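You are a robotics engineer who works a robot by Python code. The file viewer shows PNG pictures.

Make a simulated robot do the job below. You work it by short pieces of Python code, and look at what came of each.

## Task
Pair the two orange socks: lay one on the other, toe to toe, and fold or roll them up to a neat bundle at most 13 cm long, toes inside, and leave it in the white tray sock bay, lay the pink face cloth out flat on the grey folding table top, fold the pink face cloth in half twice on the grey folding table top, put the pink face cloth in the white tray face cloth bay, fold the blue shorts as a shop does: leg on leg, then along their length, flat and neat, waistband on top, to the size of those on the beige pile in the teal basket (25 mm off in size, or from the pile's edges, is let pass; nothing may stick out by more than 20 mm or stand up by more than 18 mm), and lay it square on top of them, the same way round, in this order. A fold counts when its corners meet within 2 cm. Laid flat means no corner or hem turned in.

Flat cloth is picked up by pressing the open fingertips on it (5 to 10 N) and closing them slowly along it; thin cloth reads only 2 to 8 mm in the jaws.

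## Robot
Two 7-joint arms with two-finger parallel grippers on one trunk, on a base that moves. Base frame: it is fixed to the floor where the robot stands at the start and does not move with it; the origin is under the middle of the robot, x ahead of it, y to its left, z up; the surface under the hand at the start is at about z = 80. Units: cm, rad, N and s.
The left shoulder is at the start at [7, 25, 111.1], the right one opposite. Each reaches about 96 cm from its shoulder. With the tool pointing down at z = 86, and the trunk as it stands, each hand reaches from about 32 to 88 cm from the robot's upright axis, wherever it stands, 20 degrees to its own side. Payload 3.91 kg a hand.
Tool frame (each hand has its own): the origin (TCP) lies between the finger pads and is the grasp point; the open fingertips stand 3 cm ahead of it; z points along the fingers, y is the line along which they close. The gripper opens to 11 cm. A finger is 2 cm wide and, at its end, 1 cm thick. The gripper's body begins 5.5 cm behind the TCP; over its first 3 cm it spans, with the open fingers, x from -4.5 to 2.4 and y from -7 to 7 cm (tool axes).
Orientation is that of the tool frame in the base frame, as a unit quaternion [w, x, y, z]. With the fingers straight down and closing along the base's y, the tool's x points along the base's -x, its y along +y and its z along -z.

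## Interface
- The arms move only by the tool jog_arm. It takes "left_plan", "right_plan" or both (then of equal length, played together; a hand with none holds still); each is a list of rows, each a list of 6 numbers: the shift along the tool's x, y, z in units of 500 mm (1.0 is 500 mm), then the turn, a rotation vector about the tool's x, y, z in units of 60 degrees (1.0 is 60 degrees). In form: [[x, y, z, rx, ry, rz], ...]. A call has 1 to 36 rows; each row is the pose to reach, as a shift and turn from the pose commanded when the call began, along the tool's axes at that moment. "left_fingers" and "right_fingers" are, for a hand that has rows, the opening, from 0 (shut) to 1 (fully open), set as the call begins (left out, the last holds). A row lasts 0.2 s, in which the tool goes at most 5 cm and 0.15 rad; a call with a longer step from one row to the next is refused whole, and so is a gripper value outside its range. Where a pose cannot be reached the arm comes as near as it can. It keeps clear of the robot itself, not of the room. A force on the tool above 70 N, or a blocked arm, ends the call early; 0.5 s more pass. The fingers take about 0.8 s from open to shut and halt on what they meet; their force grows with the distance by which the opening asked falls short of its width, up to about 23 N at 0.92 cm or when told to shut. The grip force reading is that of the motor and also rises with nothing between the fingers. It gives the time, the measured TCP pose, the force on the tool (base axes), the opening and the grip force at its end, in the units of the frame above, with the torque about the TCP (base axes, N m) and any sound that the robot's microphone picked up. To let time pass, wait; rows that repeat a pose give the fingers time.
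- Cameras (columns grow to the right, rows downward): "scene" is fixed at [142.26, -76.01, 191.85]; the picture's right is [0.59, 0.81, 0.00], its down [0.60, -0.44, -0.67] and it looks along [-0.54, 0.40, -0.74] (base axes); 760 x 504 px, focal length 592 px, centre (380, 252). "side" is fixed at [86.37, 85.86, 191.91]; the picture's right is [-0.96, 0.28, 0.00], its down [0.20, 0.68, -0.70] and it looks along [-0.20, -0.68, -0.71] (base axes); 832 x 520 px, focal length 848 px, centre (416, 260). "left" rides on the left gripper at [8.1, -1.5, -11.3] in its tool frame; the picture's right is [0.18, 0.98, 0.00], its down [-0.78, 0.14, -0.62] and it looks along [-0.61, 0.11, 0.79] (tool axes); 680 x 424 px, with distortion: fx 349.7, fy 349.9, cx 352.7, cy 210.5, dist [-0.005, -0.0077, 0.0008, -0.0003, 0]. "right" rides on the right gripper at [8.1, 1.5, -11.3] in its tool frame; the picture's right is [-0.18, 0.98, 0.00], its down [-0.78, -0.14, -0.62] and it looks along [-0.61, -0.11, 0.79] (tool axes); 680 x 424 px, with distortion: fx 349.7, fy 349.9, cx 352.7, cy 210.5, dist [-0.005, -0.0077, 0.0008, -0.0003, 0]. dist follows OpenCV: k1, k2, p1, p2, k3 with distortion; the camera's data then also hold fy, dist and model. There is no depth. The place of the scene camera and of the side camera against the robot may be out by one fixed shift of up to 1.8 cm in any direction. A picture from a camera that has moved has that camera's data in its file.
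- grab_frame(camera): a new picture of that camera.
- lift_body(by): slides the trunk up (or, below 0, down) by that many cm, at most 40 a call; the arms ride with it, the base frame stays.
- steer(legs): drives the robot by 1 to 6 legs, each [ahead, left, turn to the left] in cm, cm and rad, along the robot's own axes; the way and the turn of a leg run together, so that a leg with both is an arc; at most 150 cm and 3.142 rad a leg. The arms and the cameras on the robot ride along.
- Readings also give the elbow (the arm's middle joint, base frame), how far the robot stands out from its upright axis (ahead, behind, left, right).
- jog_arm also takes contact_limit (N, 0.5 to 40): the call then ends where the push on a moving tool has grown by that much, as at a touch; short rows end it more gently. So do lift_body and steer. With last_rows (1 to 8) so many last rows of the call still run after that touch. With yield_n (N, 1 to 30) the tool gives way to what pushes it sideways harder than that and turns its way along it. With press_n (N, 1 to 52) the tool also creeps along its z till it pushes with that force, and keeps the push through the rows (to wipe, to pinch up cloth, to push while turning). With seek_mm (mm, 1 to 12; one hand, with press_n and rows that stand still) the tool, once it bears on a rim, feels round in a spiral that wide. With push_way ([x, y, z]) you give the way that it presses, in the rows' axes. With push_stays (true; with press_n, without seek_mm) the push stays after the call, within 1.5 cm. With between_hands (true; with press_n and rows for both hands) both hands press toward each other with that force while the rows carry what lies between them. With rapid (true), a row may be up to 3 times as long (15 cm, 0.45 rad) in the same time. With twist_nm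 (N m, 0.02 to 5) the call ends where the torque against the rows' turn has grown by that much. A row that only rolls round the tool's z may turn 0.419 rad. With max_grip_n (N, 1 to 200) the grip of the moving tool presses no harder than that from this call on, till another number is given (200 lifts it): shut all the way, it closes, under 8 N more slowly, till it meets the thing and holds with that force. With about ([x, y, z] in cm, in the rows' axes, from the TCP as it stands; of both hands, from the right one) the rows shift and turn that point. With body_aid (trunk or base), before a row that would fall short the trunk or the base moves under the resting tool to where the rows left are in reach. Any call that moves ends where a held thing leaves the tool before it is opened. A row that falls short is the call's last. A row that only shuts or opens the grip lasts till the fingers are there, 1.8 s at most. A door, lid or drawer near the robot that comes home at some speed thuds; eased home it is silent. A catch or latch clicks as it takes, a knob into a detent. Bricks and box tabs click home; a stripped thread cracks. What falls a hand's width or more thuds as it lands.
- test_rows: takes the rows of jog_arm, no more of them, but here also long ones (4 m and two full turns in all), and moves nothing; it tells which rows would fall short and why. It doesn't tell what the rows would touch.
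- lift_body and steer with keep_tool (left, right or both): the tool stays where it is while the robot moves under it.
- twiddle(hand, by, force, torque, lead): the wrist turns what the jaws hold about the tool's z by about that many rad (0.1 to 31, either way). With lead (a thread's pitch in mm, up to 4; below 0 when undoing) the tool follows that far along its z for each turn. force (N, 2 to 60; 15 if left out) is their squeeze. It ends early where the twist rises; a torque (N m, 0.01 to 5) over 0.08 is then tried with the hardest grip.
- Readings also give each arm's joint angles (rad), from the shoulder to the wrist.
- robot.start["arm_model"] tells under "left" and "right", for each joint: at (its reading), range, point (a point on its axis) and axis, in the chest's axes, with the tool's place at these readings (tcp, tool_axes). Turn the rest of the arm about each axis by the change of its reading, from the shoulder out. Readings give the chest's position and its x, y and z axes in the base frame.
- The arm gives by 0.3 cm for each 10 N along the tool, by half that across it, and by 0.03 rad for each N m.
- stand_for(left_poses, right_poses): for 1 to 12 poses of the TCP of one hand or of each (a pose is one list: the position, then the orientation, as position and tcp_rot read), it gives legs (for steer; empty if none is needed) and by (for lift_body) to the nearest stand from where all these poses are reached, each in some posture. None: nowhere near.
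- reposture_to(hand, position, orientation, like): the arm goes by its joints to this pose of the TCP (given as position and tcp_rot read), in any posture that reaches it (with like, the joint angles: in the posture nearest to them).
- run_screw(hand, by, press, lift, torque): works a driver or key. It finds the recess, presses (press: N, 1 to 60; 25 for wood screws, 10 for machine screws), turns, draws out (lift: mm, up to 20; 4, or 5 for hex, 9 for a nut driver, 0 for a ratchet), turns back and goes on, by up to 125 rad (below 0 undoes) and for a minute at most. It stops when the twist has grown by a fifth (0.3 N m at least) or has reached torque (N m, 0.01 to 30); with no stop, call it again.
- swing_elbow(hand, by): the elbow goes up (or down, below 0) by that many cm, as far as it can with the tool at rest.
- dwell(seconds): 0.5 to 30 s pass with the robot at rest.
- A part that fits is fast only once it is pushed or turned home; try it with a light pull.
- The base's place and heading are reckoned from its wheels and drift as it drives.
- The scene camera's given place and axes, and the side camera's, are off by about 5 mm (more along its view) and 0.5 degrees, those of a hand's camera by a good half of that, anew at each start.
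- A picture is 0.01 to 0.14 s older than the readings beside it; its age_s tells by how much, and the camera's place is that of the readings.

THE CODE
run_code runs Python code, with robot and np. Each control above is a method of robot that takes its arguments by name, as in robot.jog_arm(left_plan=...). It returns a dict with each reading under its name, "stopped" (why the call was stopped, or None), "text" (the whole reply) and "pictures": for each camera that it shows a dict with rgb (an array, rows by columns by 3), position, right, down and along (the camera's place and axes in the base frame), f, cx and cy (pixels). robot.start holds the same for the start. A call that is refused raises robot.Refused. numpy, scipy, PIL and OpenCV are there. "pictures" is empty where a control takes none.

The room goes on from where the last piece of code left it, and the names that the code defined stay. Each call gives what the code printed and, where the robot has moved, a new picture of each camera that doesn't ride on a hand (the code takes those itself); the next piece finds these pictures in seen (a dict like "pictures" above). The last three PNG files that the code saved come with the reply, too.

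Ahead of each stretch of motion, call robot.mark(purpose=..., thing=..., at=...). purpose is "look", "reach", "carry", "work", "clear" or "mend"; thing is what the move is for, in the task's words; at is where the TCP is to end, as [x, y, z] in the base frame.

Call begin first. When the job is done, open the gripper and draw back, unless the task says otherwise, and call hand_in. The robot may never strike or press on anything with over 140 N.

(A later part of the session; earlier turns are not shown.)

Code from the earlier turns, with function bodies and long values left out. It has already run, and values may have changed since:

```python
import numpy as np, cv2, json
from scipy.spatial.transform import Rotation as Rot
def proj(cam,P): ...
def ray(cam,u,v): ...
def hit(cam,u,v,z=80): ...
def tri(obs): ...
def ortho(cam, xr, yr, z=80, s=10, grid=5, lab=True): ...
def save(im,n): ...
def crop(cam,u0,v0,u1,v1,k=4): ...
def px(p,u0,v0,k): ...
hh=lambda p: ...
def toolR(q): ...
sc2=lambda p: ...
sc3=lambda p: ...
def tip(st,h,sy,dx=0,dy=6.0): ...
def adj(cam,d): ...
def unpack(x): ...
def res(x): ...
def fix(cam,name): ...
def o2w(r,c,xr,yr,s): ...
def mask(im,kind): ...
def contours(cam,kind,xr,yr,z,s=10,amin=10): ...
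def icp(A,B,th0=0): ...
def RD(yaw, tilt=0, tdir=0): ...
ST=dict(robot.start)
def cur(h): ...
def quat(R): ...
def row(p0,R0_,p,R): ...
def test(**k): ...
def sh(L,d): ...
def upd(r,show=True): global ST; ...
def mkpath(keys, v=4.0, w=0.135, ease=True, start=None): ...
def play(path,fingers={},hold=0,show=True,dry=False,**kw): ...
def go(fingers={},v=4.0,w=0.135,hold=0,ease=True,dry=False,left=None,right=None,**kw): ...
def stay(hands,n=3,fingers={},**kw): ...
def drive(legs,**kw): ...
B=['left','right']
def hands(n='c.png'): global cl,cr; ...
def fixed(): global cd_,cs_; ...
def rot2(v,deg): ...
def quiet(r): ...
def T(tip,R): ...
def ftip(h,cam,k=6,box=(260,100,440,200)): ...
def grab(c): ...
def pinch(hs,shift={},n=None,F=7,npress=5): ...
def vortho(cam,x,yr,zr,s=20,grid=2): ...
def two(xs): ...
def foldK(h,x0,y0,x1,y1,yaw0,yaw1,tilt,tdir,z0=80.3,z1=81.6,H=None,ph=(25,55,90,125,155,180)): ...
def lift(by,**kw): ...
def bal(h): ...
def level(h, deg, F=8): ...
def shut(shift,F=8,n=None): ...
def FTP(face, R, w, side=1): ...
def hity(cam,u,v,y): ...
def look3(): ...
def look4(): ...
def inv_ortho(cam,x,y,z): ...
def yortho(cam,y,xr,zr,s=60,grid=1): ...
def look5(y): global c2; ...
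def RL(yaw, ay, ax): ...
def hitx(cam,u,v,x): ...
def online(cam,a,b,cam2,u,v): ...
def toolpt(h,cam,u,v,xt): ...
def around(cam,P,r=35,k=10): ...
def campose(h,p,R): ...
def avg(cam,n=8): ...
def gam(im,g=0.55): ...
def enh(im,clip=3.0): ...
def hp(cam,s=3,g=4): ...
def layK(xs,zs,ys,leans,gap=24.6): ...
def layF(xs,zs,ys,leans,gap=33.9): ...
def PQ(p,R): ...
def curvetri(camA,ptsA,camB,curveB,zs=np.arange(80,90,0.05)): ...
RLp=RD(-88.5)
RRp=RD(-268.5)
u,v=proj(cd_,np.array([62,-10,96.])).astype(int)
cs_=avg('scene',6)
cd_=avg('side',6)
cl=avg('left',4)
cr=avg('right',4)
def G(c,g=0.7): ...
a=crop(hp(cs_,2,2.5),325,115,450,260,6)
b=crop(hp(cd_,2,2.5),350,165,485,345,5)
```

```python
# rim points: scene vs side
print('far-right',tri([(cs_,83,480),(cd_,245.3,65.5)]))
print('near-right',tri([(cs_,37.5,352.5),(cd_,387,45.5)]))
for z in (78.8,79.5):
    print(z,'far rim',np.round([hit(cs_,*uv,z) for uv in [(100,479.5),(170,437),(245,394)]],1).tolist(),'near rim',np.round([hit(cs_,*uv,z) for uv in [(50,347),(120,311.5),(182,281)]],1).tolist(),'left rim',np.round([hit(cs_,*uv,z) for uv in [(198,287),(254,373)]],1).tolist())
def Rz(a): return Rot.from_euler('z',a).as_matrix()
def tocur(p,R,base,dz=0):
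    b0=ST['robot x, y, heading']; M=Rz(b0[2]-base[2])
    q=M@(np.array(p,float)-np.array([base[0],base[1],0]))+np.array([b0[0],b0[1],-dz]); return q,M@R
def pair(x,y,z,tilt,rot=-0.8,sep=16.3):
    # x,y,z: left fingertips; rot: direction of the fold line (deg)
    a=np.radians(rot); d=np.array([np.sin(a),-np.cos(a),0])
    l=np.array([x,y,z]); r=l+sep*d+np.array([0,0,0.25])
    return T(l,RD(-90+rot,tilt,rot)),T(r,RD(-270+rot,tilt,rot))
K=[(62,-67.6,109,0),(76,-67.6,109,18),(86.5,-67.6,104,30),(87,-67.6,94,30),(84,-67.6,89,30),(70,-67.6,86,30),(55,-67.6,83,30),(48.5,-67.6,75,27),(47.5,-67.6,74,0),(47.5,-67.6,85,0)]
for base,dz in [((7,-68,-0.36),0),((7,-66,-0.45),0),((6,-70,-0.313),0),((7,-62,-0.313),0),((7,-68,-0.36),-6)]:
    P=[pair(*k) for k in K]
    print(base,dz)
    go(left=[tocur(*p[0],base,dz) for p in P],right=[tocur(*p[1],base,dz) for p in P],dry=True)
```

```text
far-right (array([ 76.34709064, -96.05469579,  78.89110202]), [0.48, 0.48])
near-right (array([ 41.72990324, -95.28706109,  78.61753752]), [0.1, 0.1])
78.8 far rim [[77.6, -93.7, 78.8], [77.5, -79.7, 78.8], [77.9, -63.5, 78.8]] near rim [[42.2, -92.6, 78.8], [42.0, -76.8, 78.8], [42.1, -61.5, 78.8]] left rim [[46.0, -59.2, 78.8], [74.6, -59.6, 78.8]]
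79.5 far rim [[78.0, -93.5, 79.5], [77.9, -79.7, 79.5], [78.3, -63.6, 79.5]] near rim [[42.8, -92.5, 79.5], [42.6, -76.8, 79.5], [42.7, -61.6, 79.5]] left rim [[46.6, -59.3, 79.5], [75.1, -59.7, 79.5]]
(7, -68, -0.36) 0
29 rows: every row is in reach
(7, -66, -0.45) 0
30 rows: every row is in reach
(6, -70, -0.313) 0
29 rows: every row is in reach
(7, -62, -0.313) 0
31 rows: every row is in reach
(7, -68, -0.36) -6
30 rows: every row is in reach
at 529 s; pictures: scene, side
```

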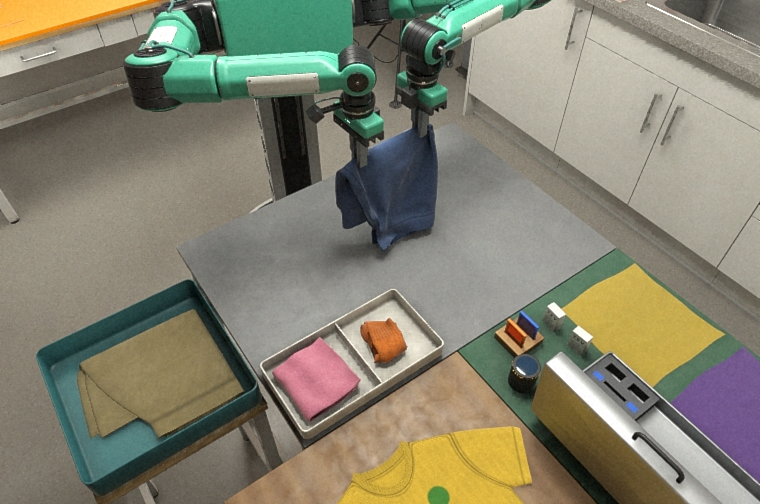

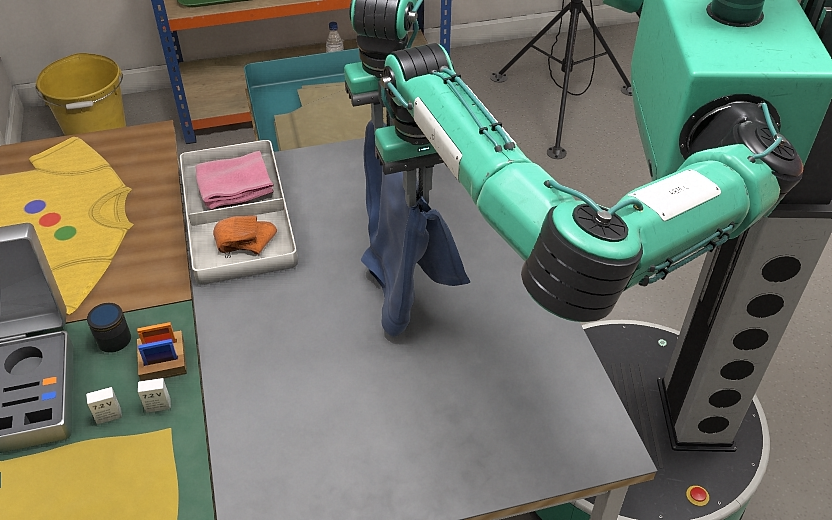

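```python
print('tripod feet',np.round([hit(cd_,*uv,0) for uv in [(497,77),(557,153),(628,90)]],0).tolist())
print('shelf feet',np.round([hit(cd_,*uv,0) for uv in [(190,142),(443,104)]],0).tolist())
print('base rim',np.round([hit(cd_,*uv,20) for uv in [(768,430),(630,322),(585,326),(740,500)]],0).tolist(),np.round([hit(cd_,*uv,30) for uv in [(768,430),(630,322),(585,326),(740,500)]],0).tolist())
print('table corner',hit(cd_,657,470,80),'leg',[np.round(hit(cd_,628,489,z),1) for z in (77,74,70)],[np.round(hit(cd_,616,520,z),1) for z in (60,55,50)])
save(np.hstack([crop(G(cd_),540,300,800,520,3),crop(G(cs_),140,284,340,504,3)]),'a.png')
for base,dz in [((3.5,-68,-0.313),0)]:
    P=[pair(*k) for k in K]
    go(left=[tocur(*p[0],base,dz) for p in P],right=[tocur(*p[1],base,dz) for p in P],dry=True)
```

```text
tripod feet [[-27.0, -187.0, 0.0], [-31.0, -135.0, 0.0], [-73.0, -164.0, 0.0]]
shelf feet [[97.0, -178.0, 0.0], [-0.0, -175.0, 0.0]]
base rim [[-25.0, 0.0, 20.0], [-9.0, -39.0, 20.0], [3.0, -41.0, 20.0], [-9.0, 14.0, 20.0]] [[-19.0, 5.0, 30.0], [-3.0, -32.0, 30.0], [8.0, -34.0, 30.0], [-3.0, 19.0, 30.0]]
table corner [33.84005303 31.74630055 80.        ] leg [array([38.1, 32. , 77. ]), array([36.8, 30.6, 74. ]), array([35.1, 28.7, 70. ])] [array([35.3, 28.7, 60. ]), array([33.3, 26.5, 55. ]), array([31.3, 24.3, 50. ])]
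30 rows: every row is in reach
at 529 s; pictures: scene, side, a.png
```

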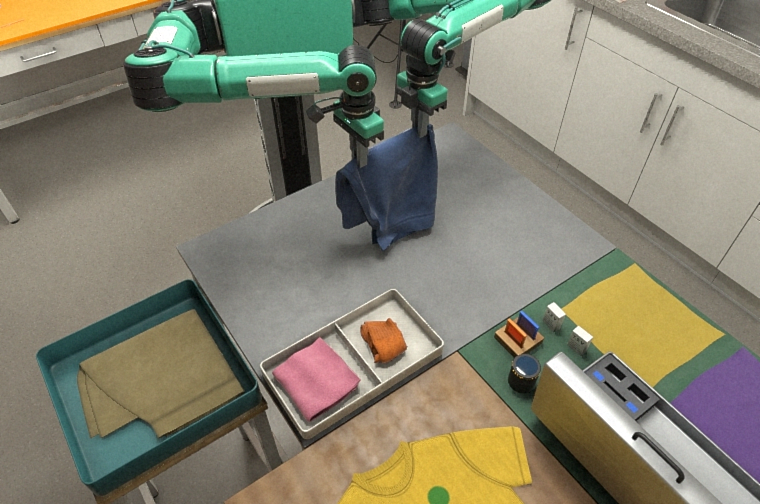

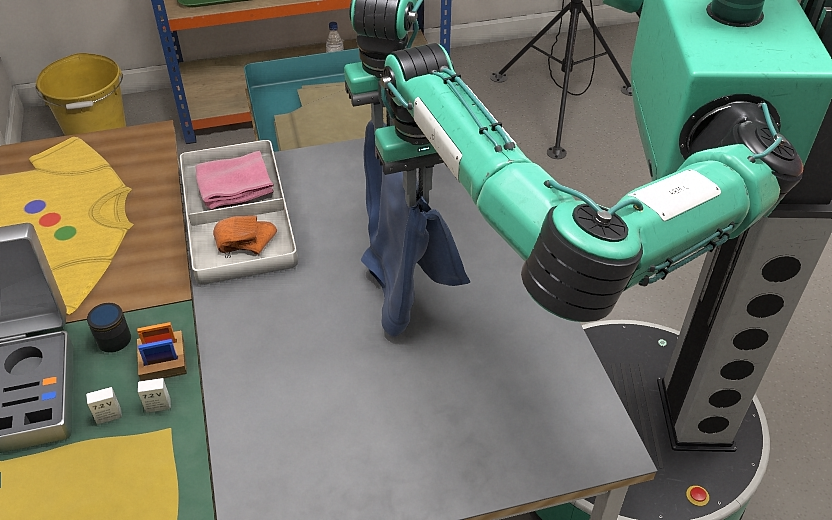

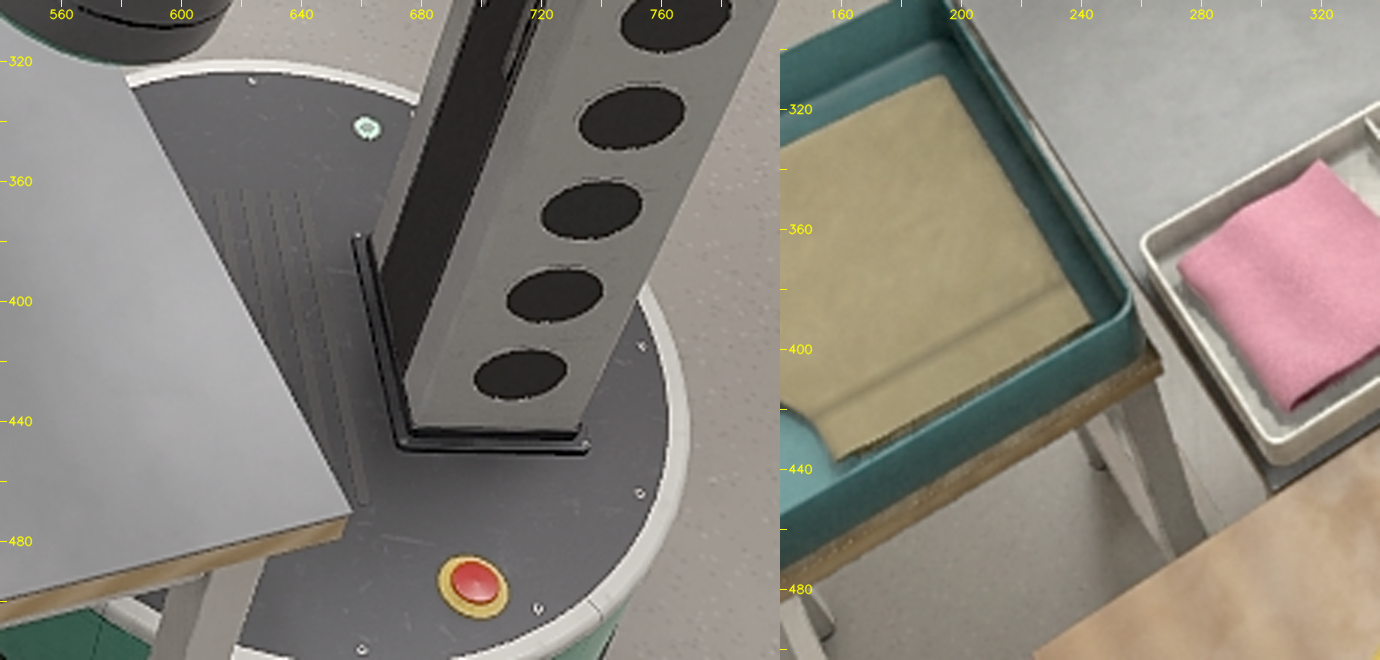

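```python
base=(2.5,-68,-0.313)
P=[pair(*k) for k in K]
r=go(left=[tocur(*p[0],base,0) for p in P],right=[tocur(*p[1],base,0) for p in P],dry=True)
if 'every row' in r['text']:
    b0=ST['robot x, y, heading']; d=Rz(-b0[2])@np.array([base[0]-b0[0],base[1]-b0[1],0])
    robot.mark(purpose='carry',thing='blue shorts: to the beige pile in the teal basket',at=[57.4,-65.2,113])
    lift(2.5)
    drive([[float(d[0]),float(d[1]),0.0]])
    hands()
```

```text
30 rows: every row is in reach
t=530.0 stopped=None
 left p=[60.23, -5.42, 113.29] F=[0.1, -0.2, -0.8] w=0.88 g=20.0
 right p=[60.7, -21.71, 113.57] F=[-0.3, 0.6, -1.4] w=0.93 g=21.6
[6.08, -8.27, 120.85]
t=533.7 stopped=None
 left p=[56.62, -67.42, 113.36] F=[0.2, -0.2, -1.1] w=0.88 g=19.6
 right p=[56.97, -83.72, 113.6] F=[-0.1, 0.3, -1.2] w=0.93 g=21.4
[2.52, -70.23, -0.321] [2.47, -70.07, 120.88]
at 534 s; pictures: scene, side, c.png
```

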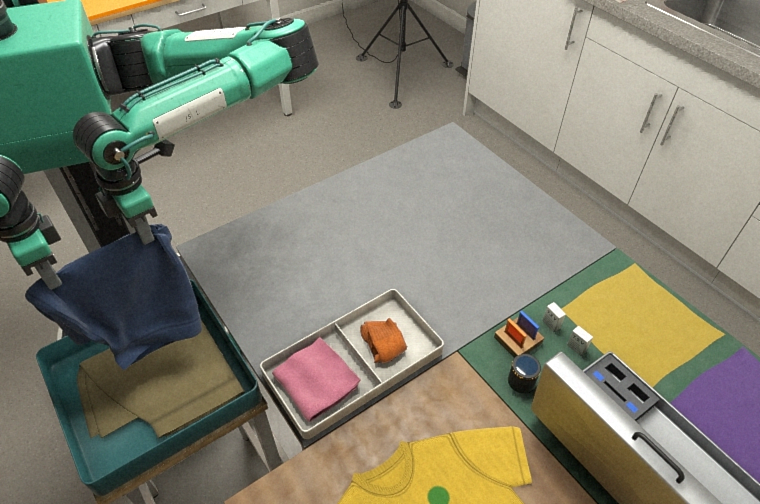

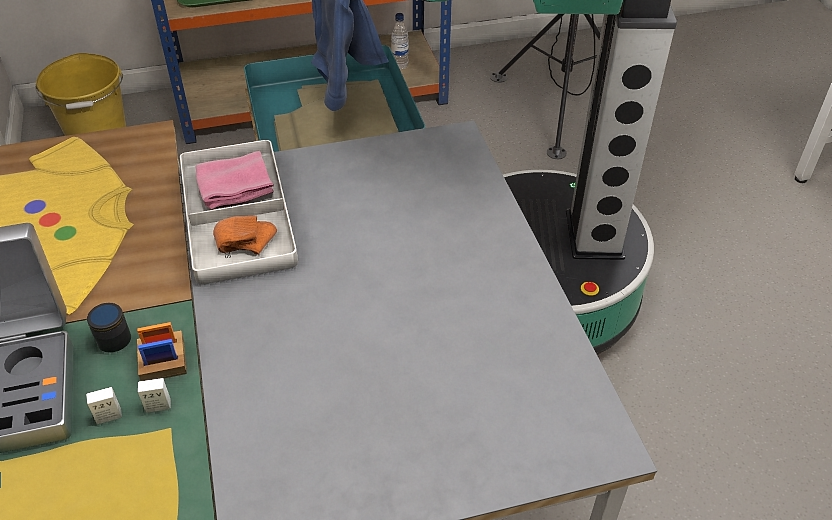

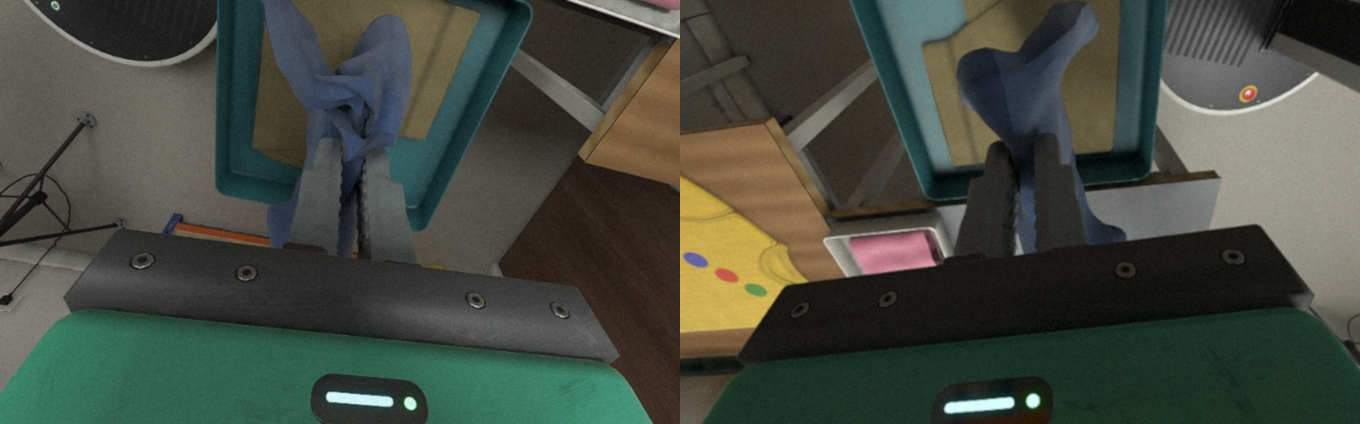

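```python
cl=avg('left',5); cr=avg('right',5); cs_=avg('scene',5)
save(np.hstack([ortho(G(hp(cl,2,2)),(36,84),(-100,-52),73.1,14),ortho(G(hp(cr,2,2)),(36,84),(-100,-52),73.1,14)]),'a.png')
im=crop(hp(cs_,2,2.5),10,200,220,380,6)
for h in B:
    p,R=cur(h)
    for s in(-1,1):
        for t in (-1,1):
            q=proj(cs_,p+3*R[:,2]+s*(ST[h+'_grip_width']/2+1)*R[:,1]+t*R[:,0]); cv2.circle(im,(int((q[0]-10+.5)*6),int((q[1]-200+.5)*6)),3,(255,0,0),-1)
save(im,'b.png')
save(np.hstack([crop(G(hp(cl,2,2)),200,0,540,240,2),crop(G(hp(cr,2,2)),160,0,500,240,2)]),'c.png')
```

```text
at 534 s; pictures: a.png, b.png, c.png
```

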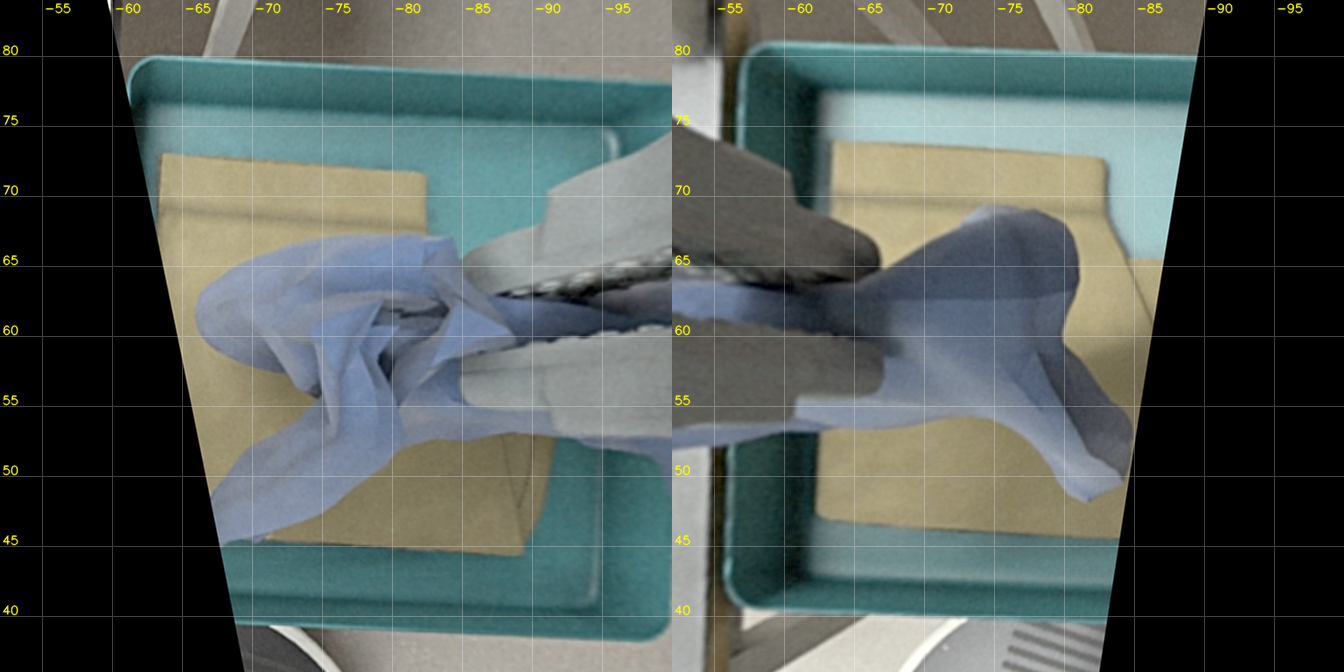

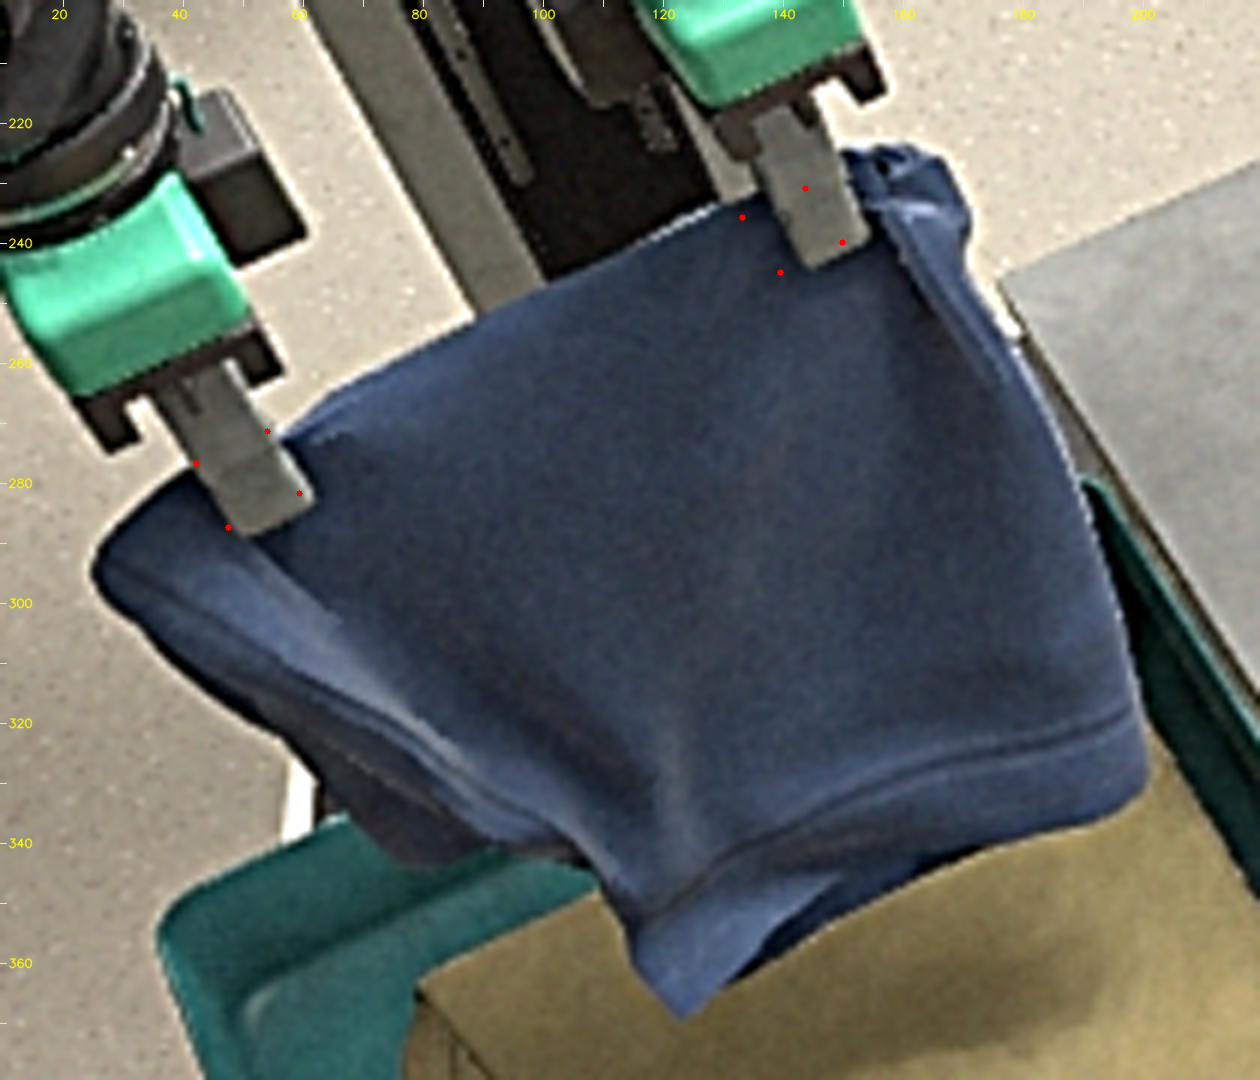

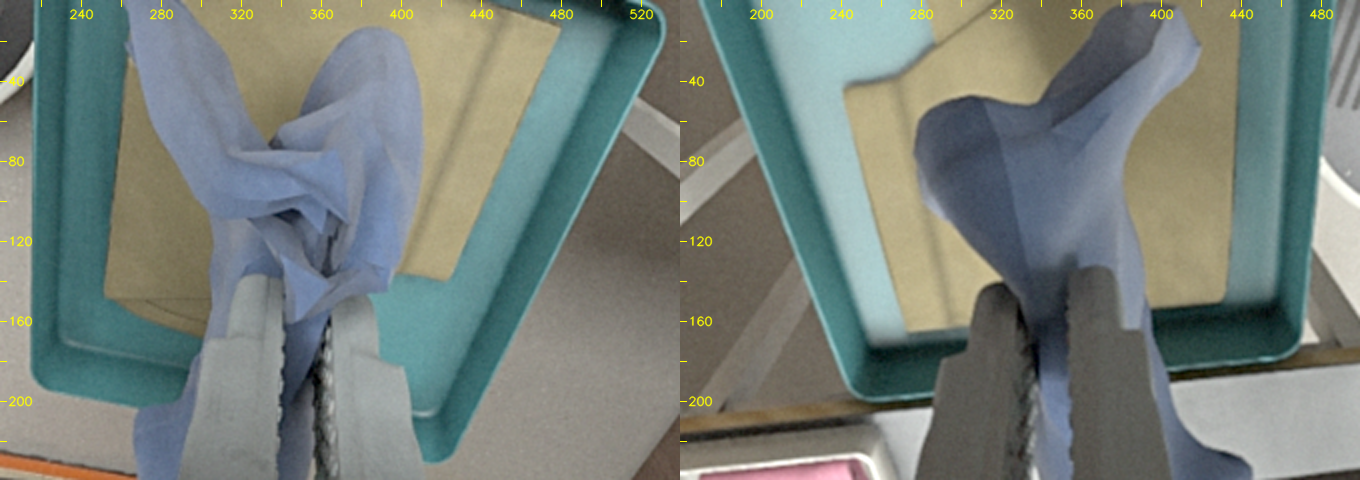

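```python
def gopair(K,rot=-0.3,sep=16.3,**kw):
    P=[pair(*k,rot=rot,sep=sep) for k in K]
    return go(left=[p[0] for p in P],right=[p[1] for p in P],**kw)
K1=[(68,-67.3,110.6,10),(79,-67.2,109.3,21),(85,-67.1,103.5,28),(85.5,-67.1,96,30),(83.8,-67.1,91.5,30)]
K2=[(78,-67.1,88,30),(66,-67.1,85.5,30),(55,-67.1,83,30),(48.2,-67.1,75,25),(47,-67.1,74,0)]
r=gopair(K1+K2,dry=True)
if 'every row' in r['text']:
    robot.mark(purpose='carry',thing='blue shorts: over the far rim, to trail onto the beige pile',at=[82.3,-67.1,94])
    r=gopair(K1,v=2.4)
    hands(); fixed()
    save(crop(G(hp(cs_,2,2.5),.8),60,304,320,504,4),'a.png')
```

```text
26 rows: every row is in reach
t=539.5 stopped=None
 left p=[82.33, -67.18, 94.13] F=[0.1, -0.8, -0.2] w=0.82 g=19.1
 right p=[82.2, -83.36, 94.44] F=[-0.1, 0.7, -1.1] w=0.85 g=19.6
  note: ["left joints allow a turn about the tool's z of: [2.793, -3.491]", "right joints allow a turn about the tool's z of: [0.698, -5.236]"]
at 541 s; pictures: scene, side, c.png, a.png
```

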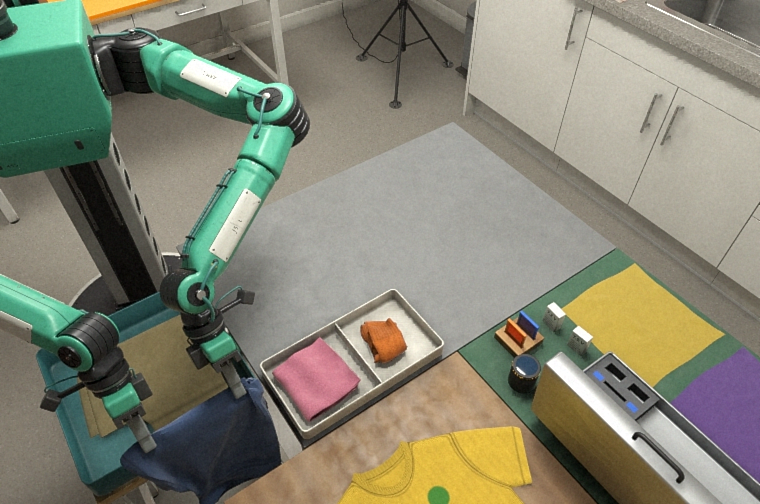

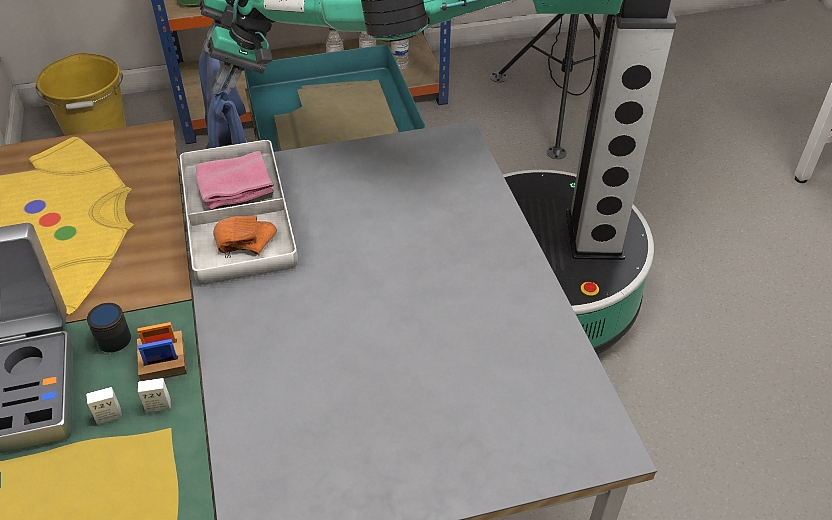

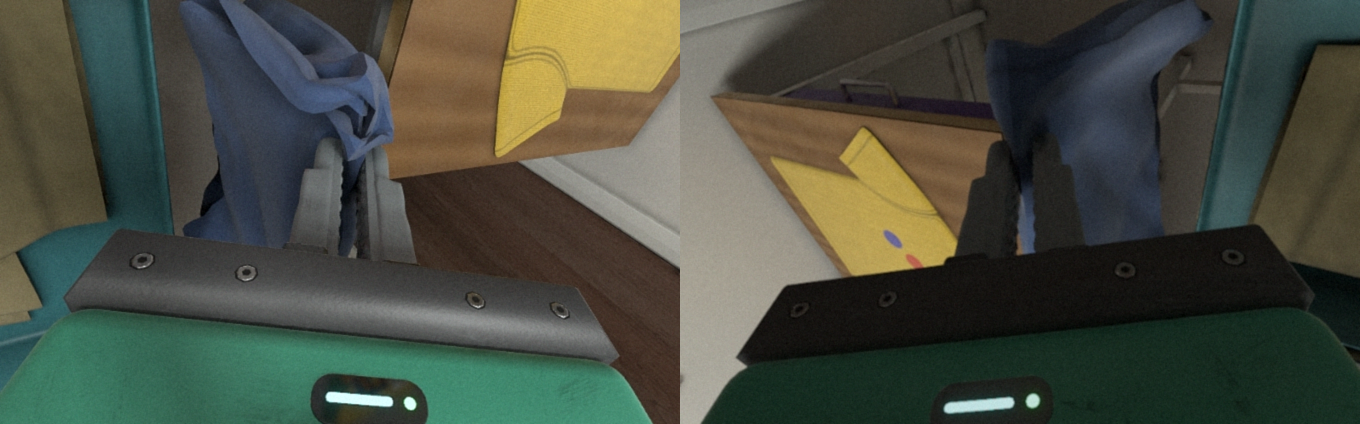

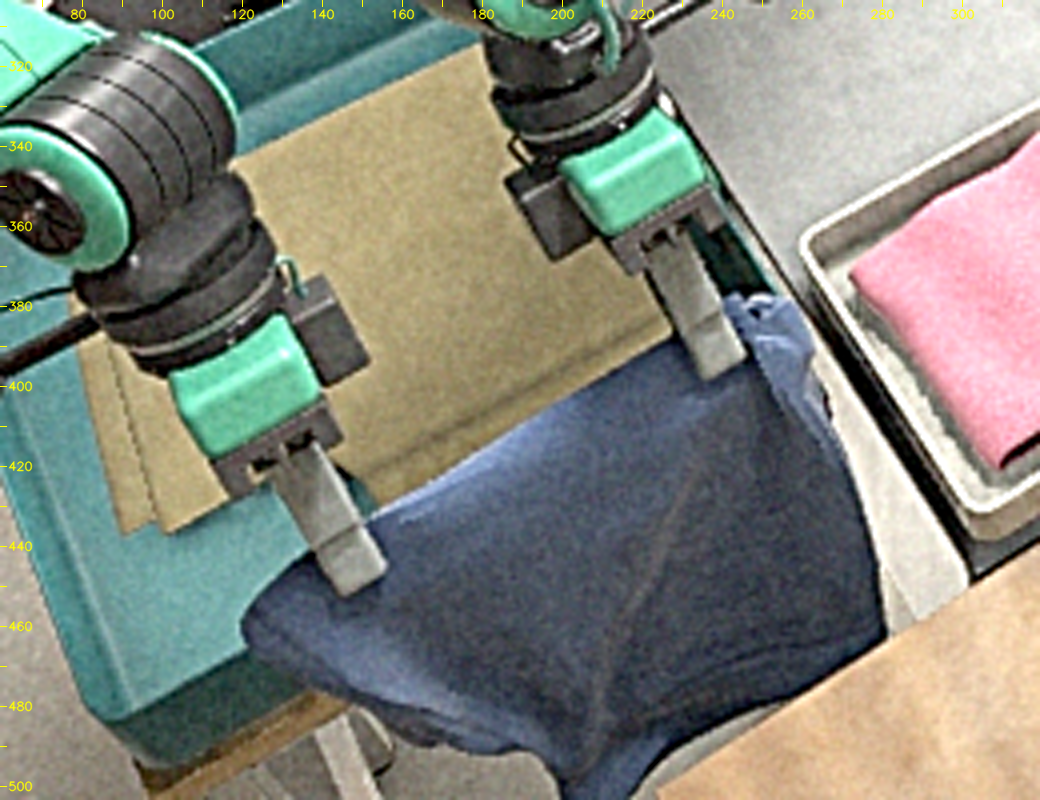

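```python
robot.mark(purpose='carry',thing='blue shorts: draw in over the rim onto the beige pile',at=[58.5,-67.1,86.5])
r=gopair([(78,-67.1,88.5,30),(68,-67.1,86,30),(60,-67.1,84.3,30)],v=1.6)
hands(); fixed()
save(crop(G(hp(cs_,2,2.5),.8),40,284,300,504,4),'a.png')
save(crop(G(hp(cd_,2,2.5),.8),220,30,430,160,6),'b.png')
```

```text
t=545.2 stopped=None
 left p=[58.5, -67.12, 87.01] F=[0.6, -0.6, 0.1] w=0.8 g=18.7
 right p=[58.43, -83.39, 87.18] F=[0.5, 0.4, -0.4] w=0.82 g=19.8
  note: ["left joints allow a turn about the tool's z of: [3.665, -4.189]", "right joints allow a turn about the tool's z of: [0.698, -6.283]"]
at 546 s; pictures: scene, side, c.png, a.png, b.png
```

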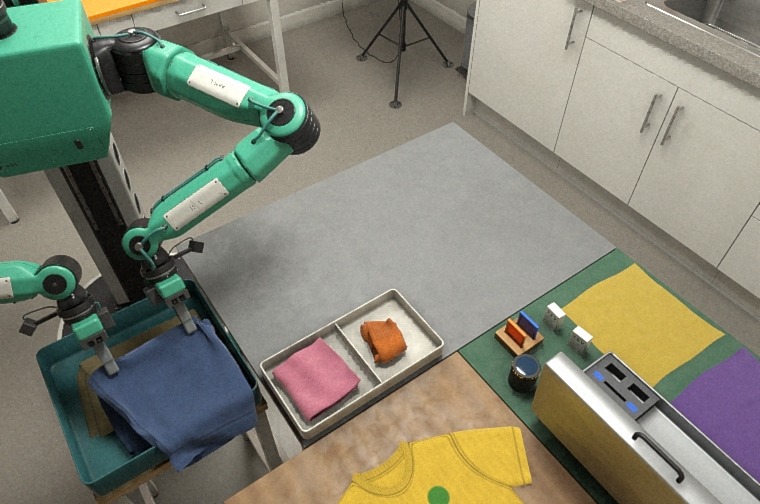

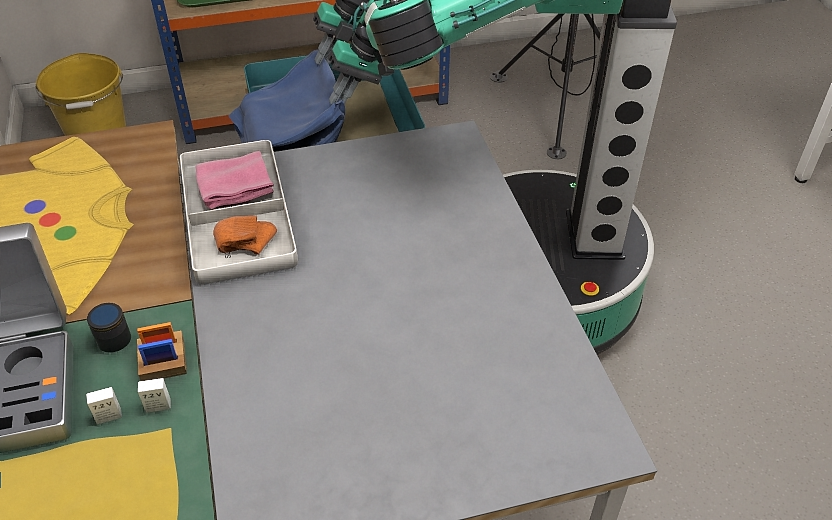

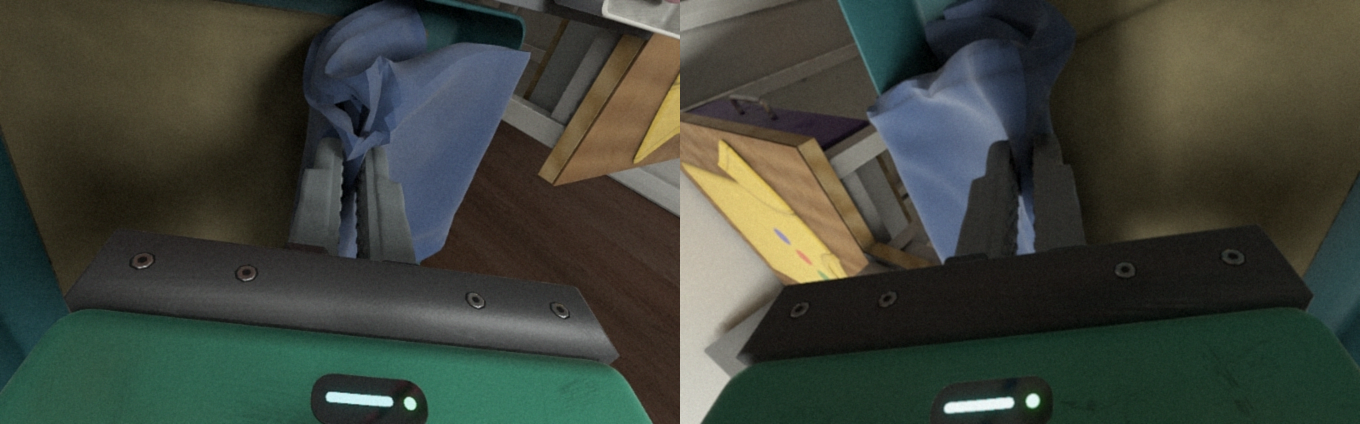

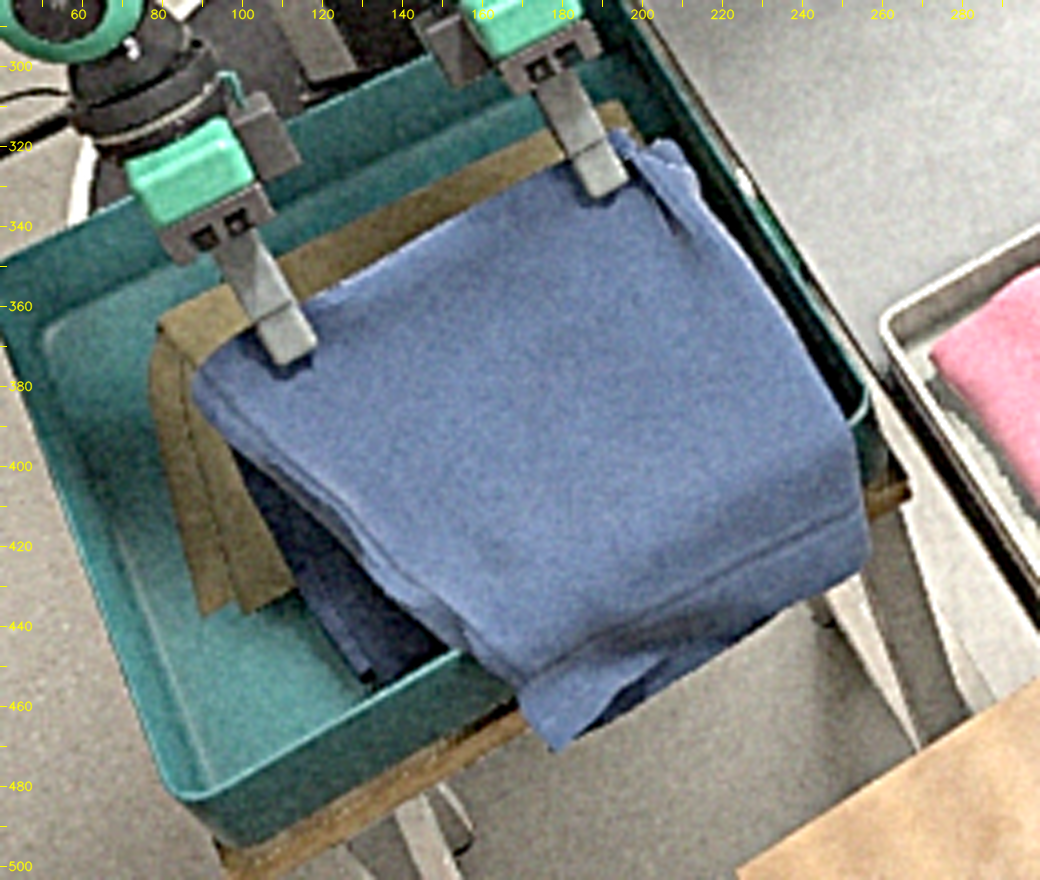

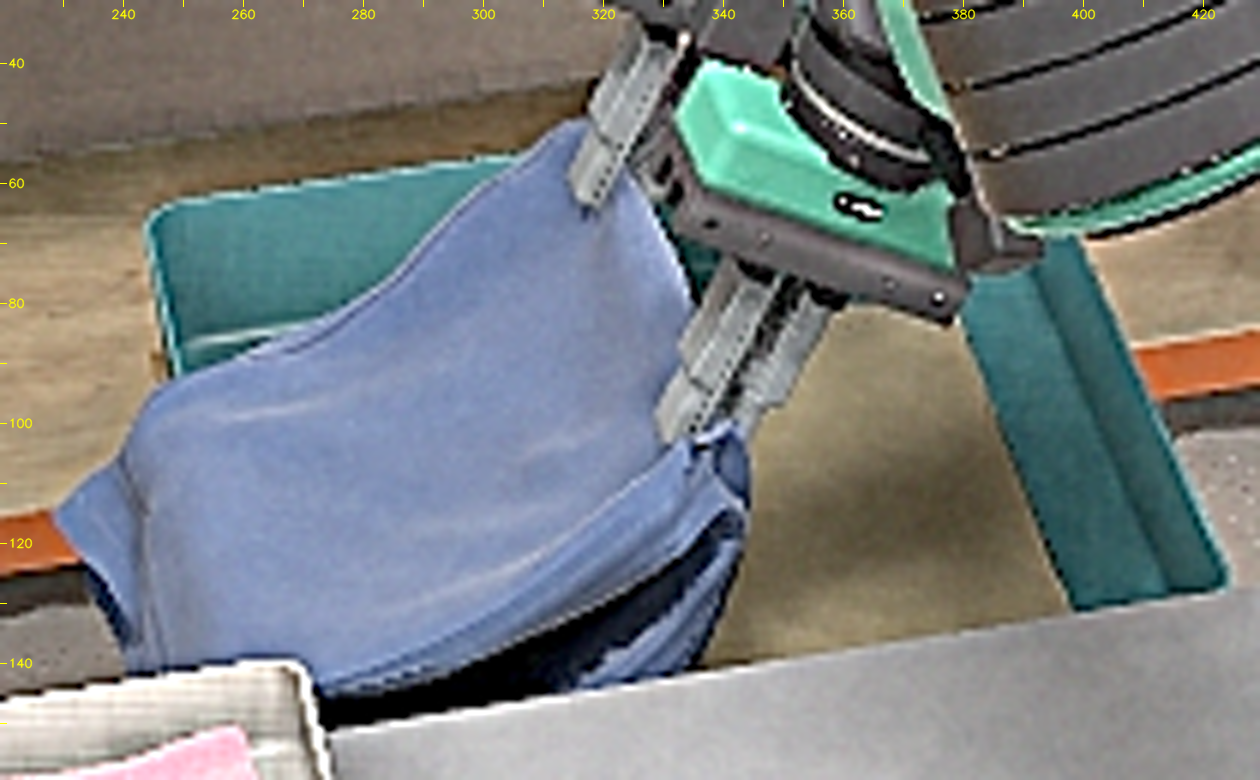

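```python
print('hem',hit(cs_,131,454,72),'waist c',hit(cs_,257,423,76),'waist o',tri([(cs_,178,471),(cd_,229,115)]))
r=gopair([(55.5,-67.1,82.3,29),(51.5,-67.1,79.5,27)],v=1.3)
hands(); fixed()
save(crop(G(hp(cs_,2,2.5),.8),40,284,300,504,4),'a.png')
save(crop(G(hp(cd_,2,2.5),.8),220,30,430,160,6),'b.png')
```

```text
hem [ 72.19733392 -87.85383832  72.        ] waist c [ 83.59826761 -64.27326349  76.        ] waist o (array([ 82.97323838, -81.39719832,  75.39769265]), [0.01, 0.01])
t=548.9 stopped=None
 left p=[50.15, -67.08, 82.17] F=[0.9, -0.7, 0.4] w=0.8 g=18.2
 right p=[50.09, -83.36, 82.4] F=[0.4, 0.5, -0.6] w=0.85 g=19.3
  note: ["left joints allow a turn about the tool's z of: [3.84, -4.189]", "right joints allow a turn about the tool's z of: [0.524, -6.283]"]
at 549 s; pictures: scene, side, c.png, a.png, b.png
```

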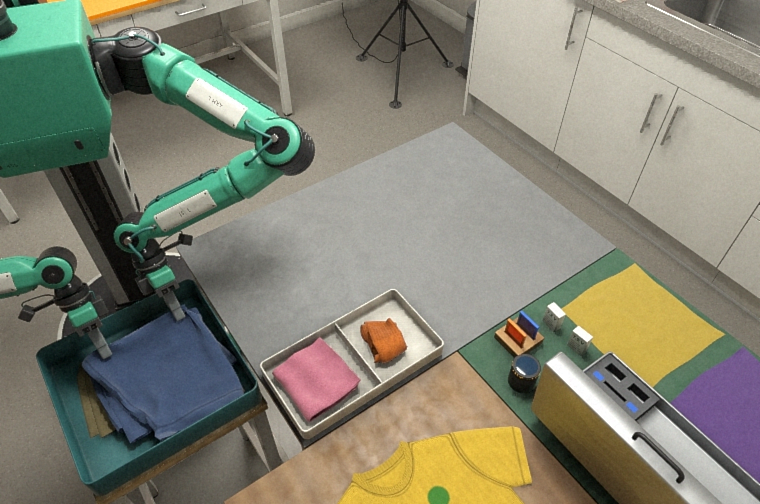

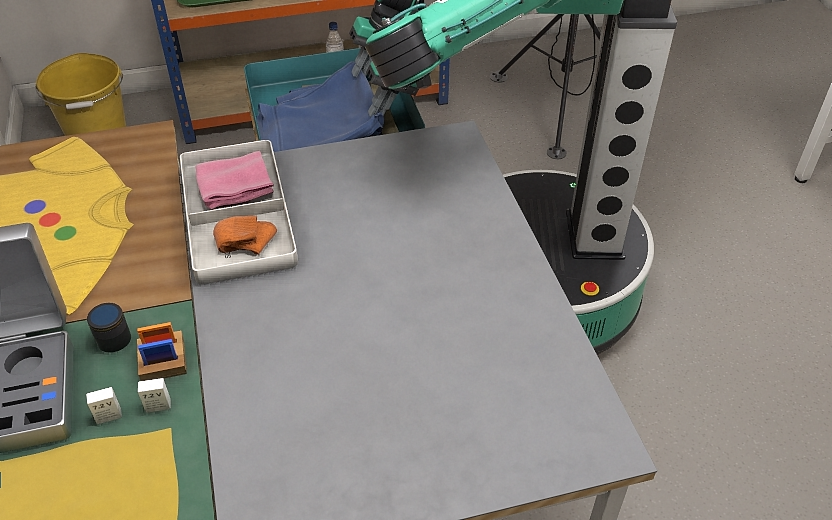

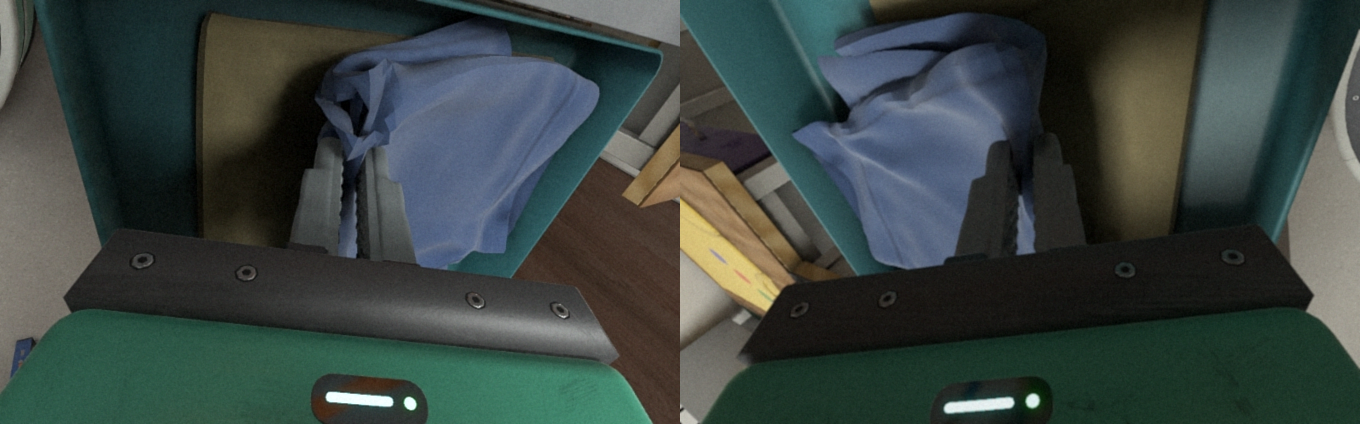

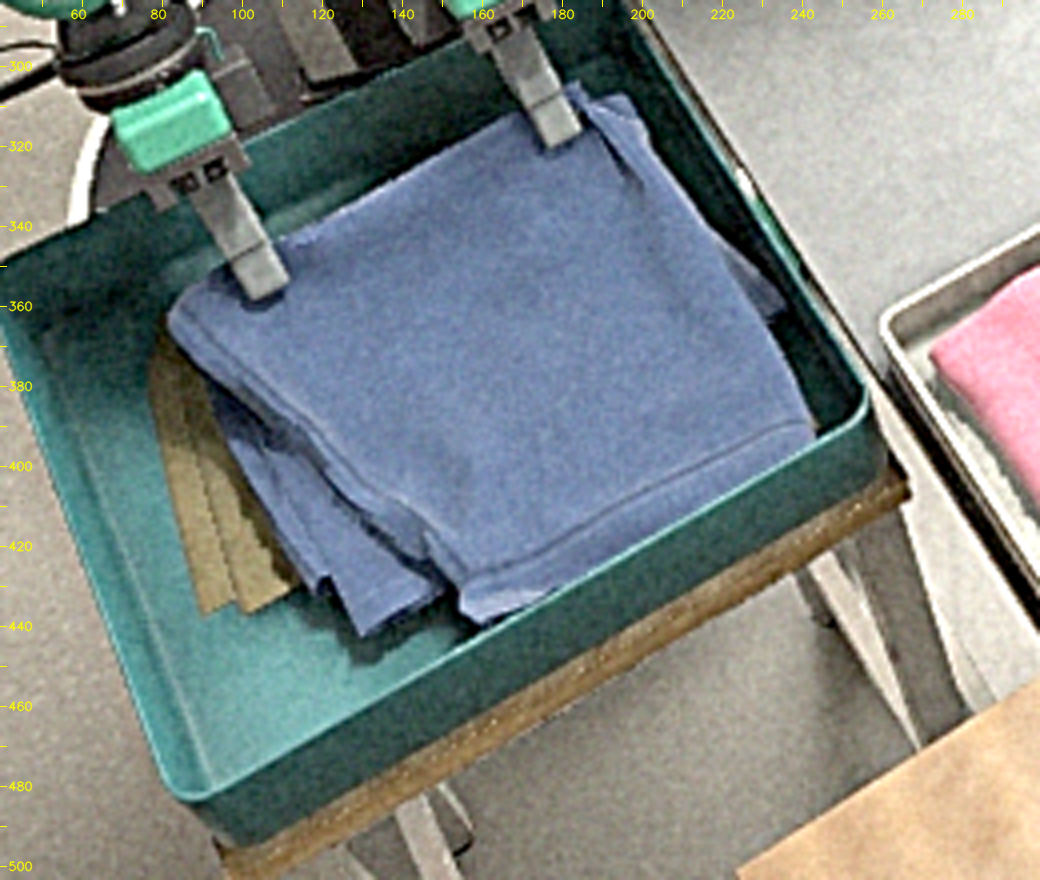

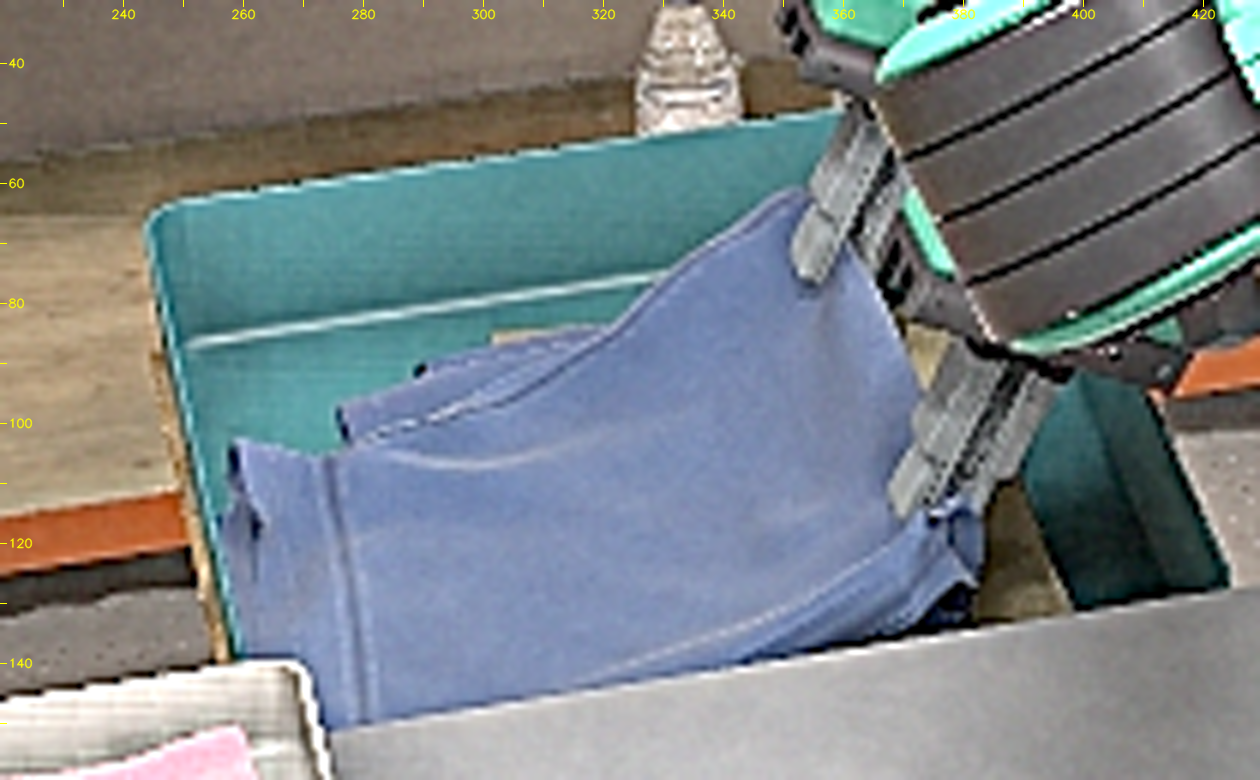

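```python
cl=avg('left',4); cr=avg('right',4); cs_=avg('scene',4); cd_=avg('side',4)
save(np.hstack([ortho(G(hp(cl,2,2)),(38,82),(-96,-54),73.3,16),ortho(G(hp(cr,2,2)),(38,82),(-96,-54),73.3,16)]),'a.png')
save(np.hstack([crop(G(hp(cl,2,2)),380,0,620,150,3),crop(G(hp(cr,2,2)),90,0,330,150,3)]),'b.png')
print('outer hem top',tri([(cs_,130,442),(cd_,276,97.5)]),'outer hem bottom',tri([(cs_,119,432),(cd_,288.5,91)]))
print('waist outer',tri([(cs_,160,439),(cd_,258,103)]))
print('inner hem',hit(cs_,235,362,73.2),hit(cs_,235,362,72.2))
```

```text
outer hem top (array([ 71.23064149, -86.8193422 ,  74.50134889]), [0.08, 0.08]) outer hem bottom (array([ 68.0526475 , -87.82612358,  75.02331443]), [0.0, 0.0])
waist outer (array([ 75.94666661, -81.5264038 ,  77.35742015]), [0.09, 0.09])
inner hem [ 66.1545368  -60.89422351  73.2       ] [ 65.5009889 -60.7636959  72.2      ]
at 549 s; pictures: a.png, b.png
```

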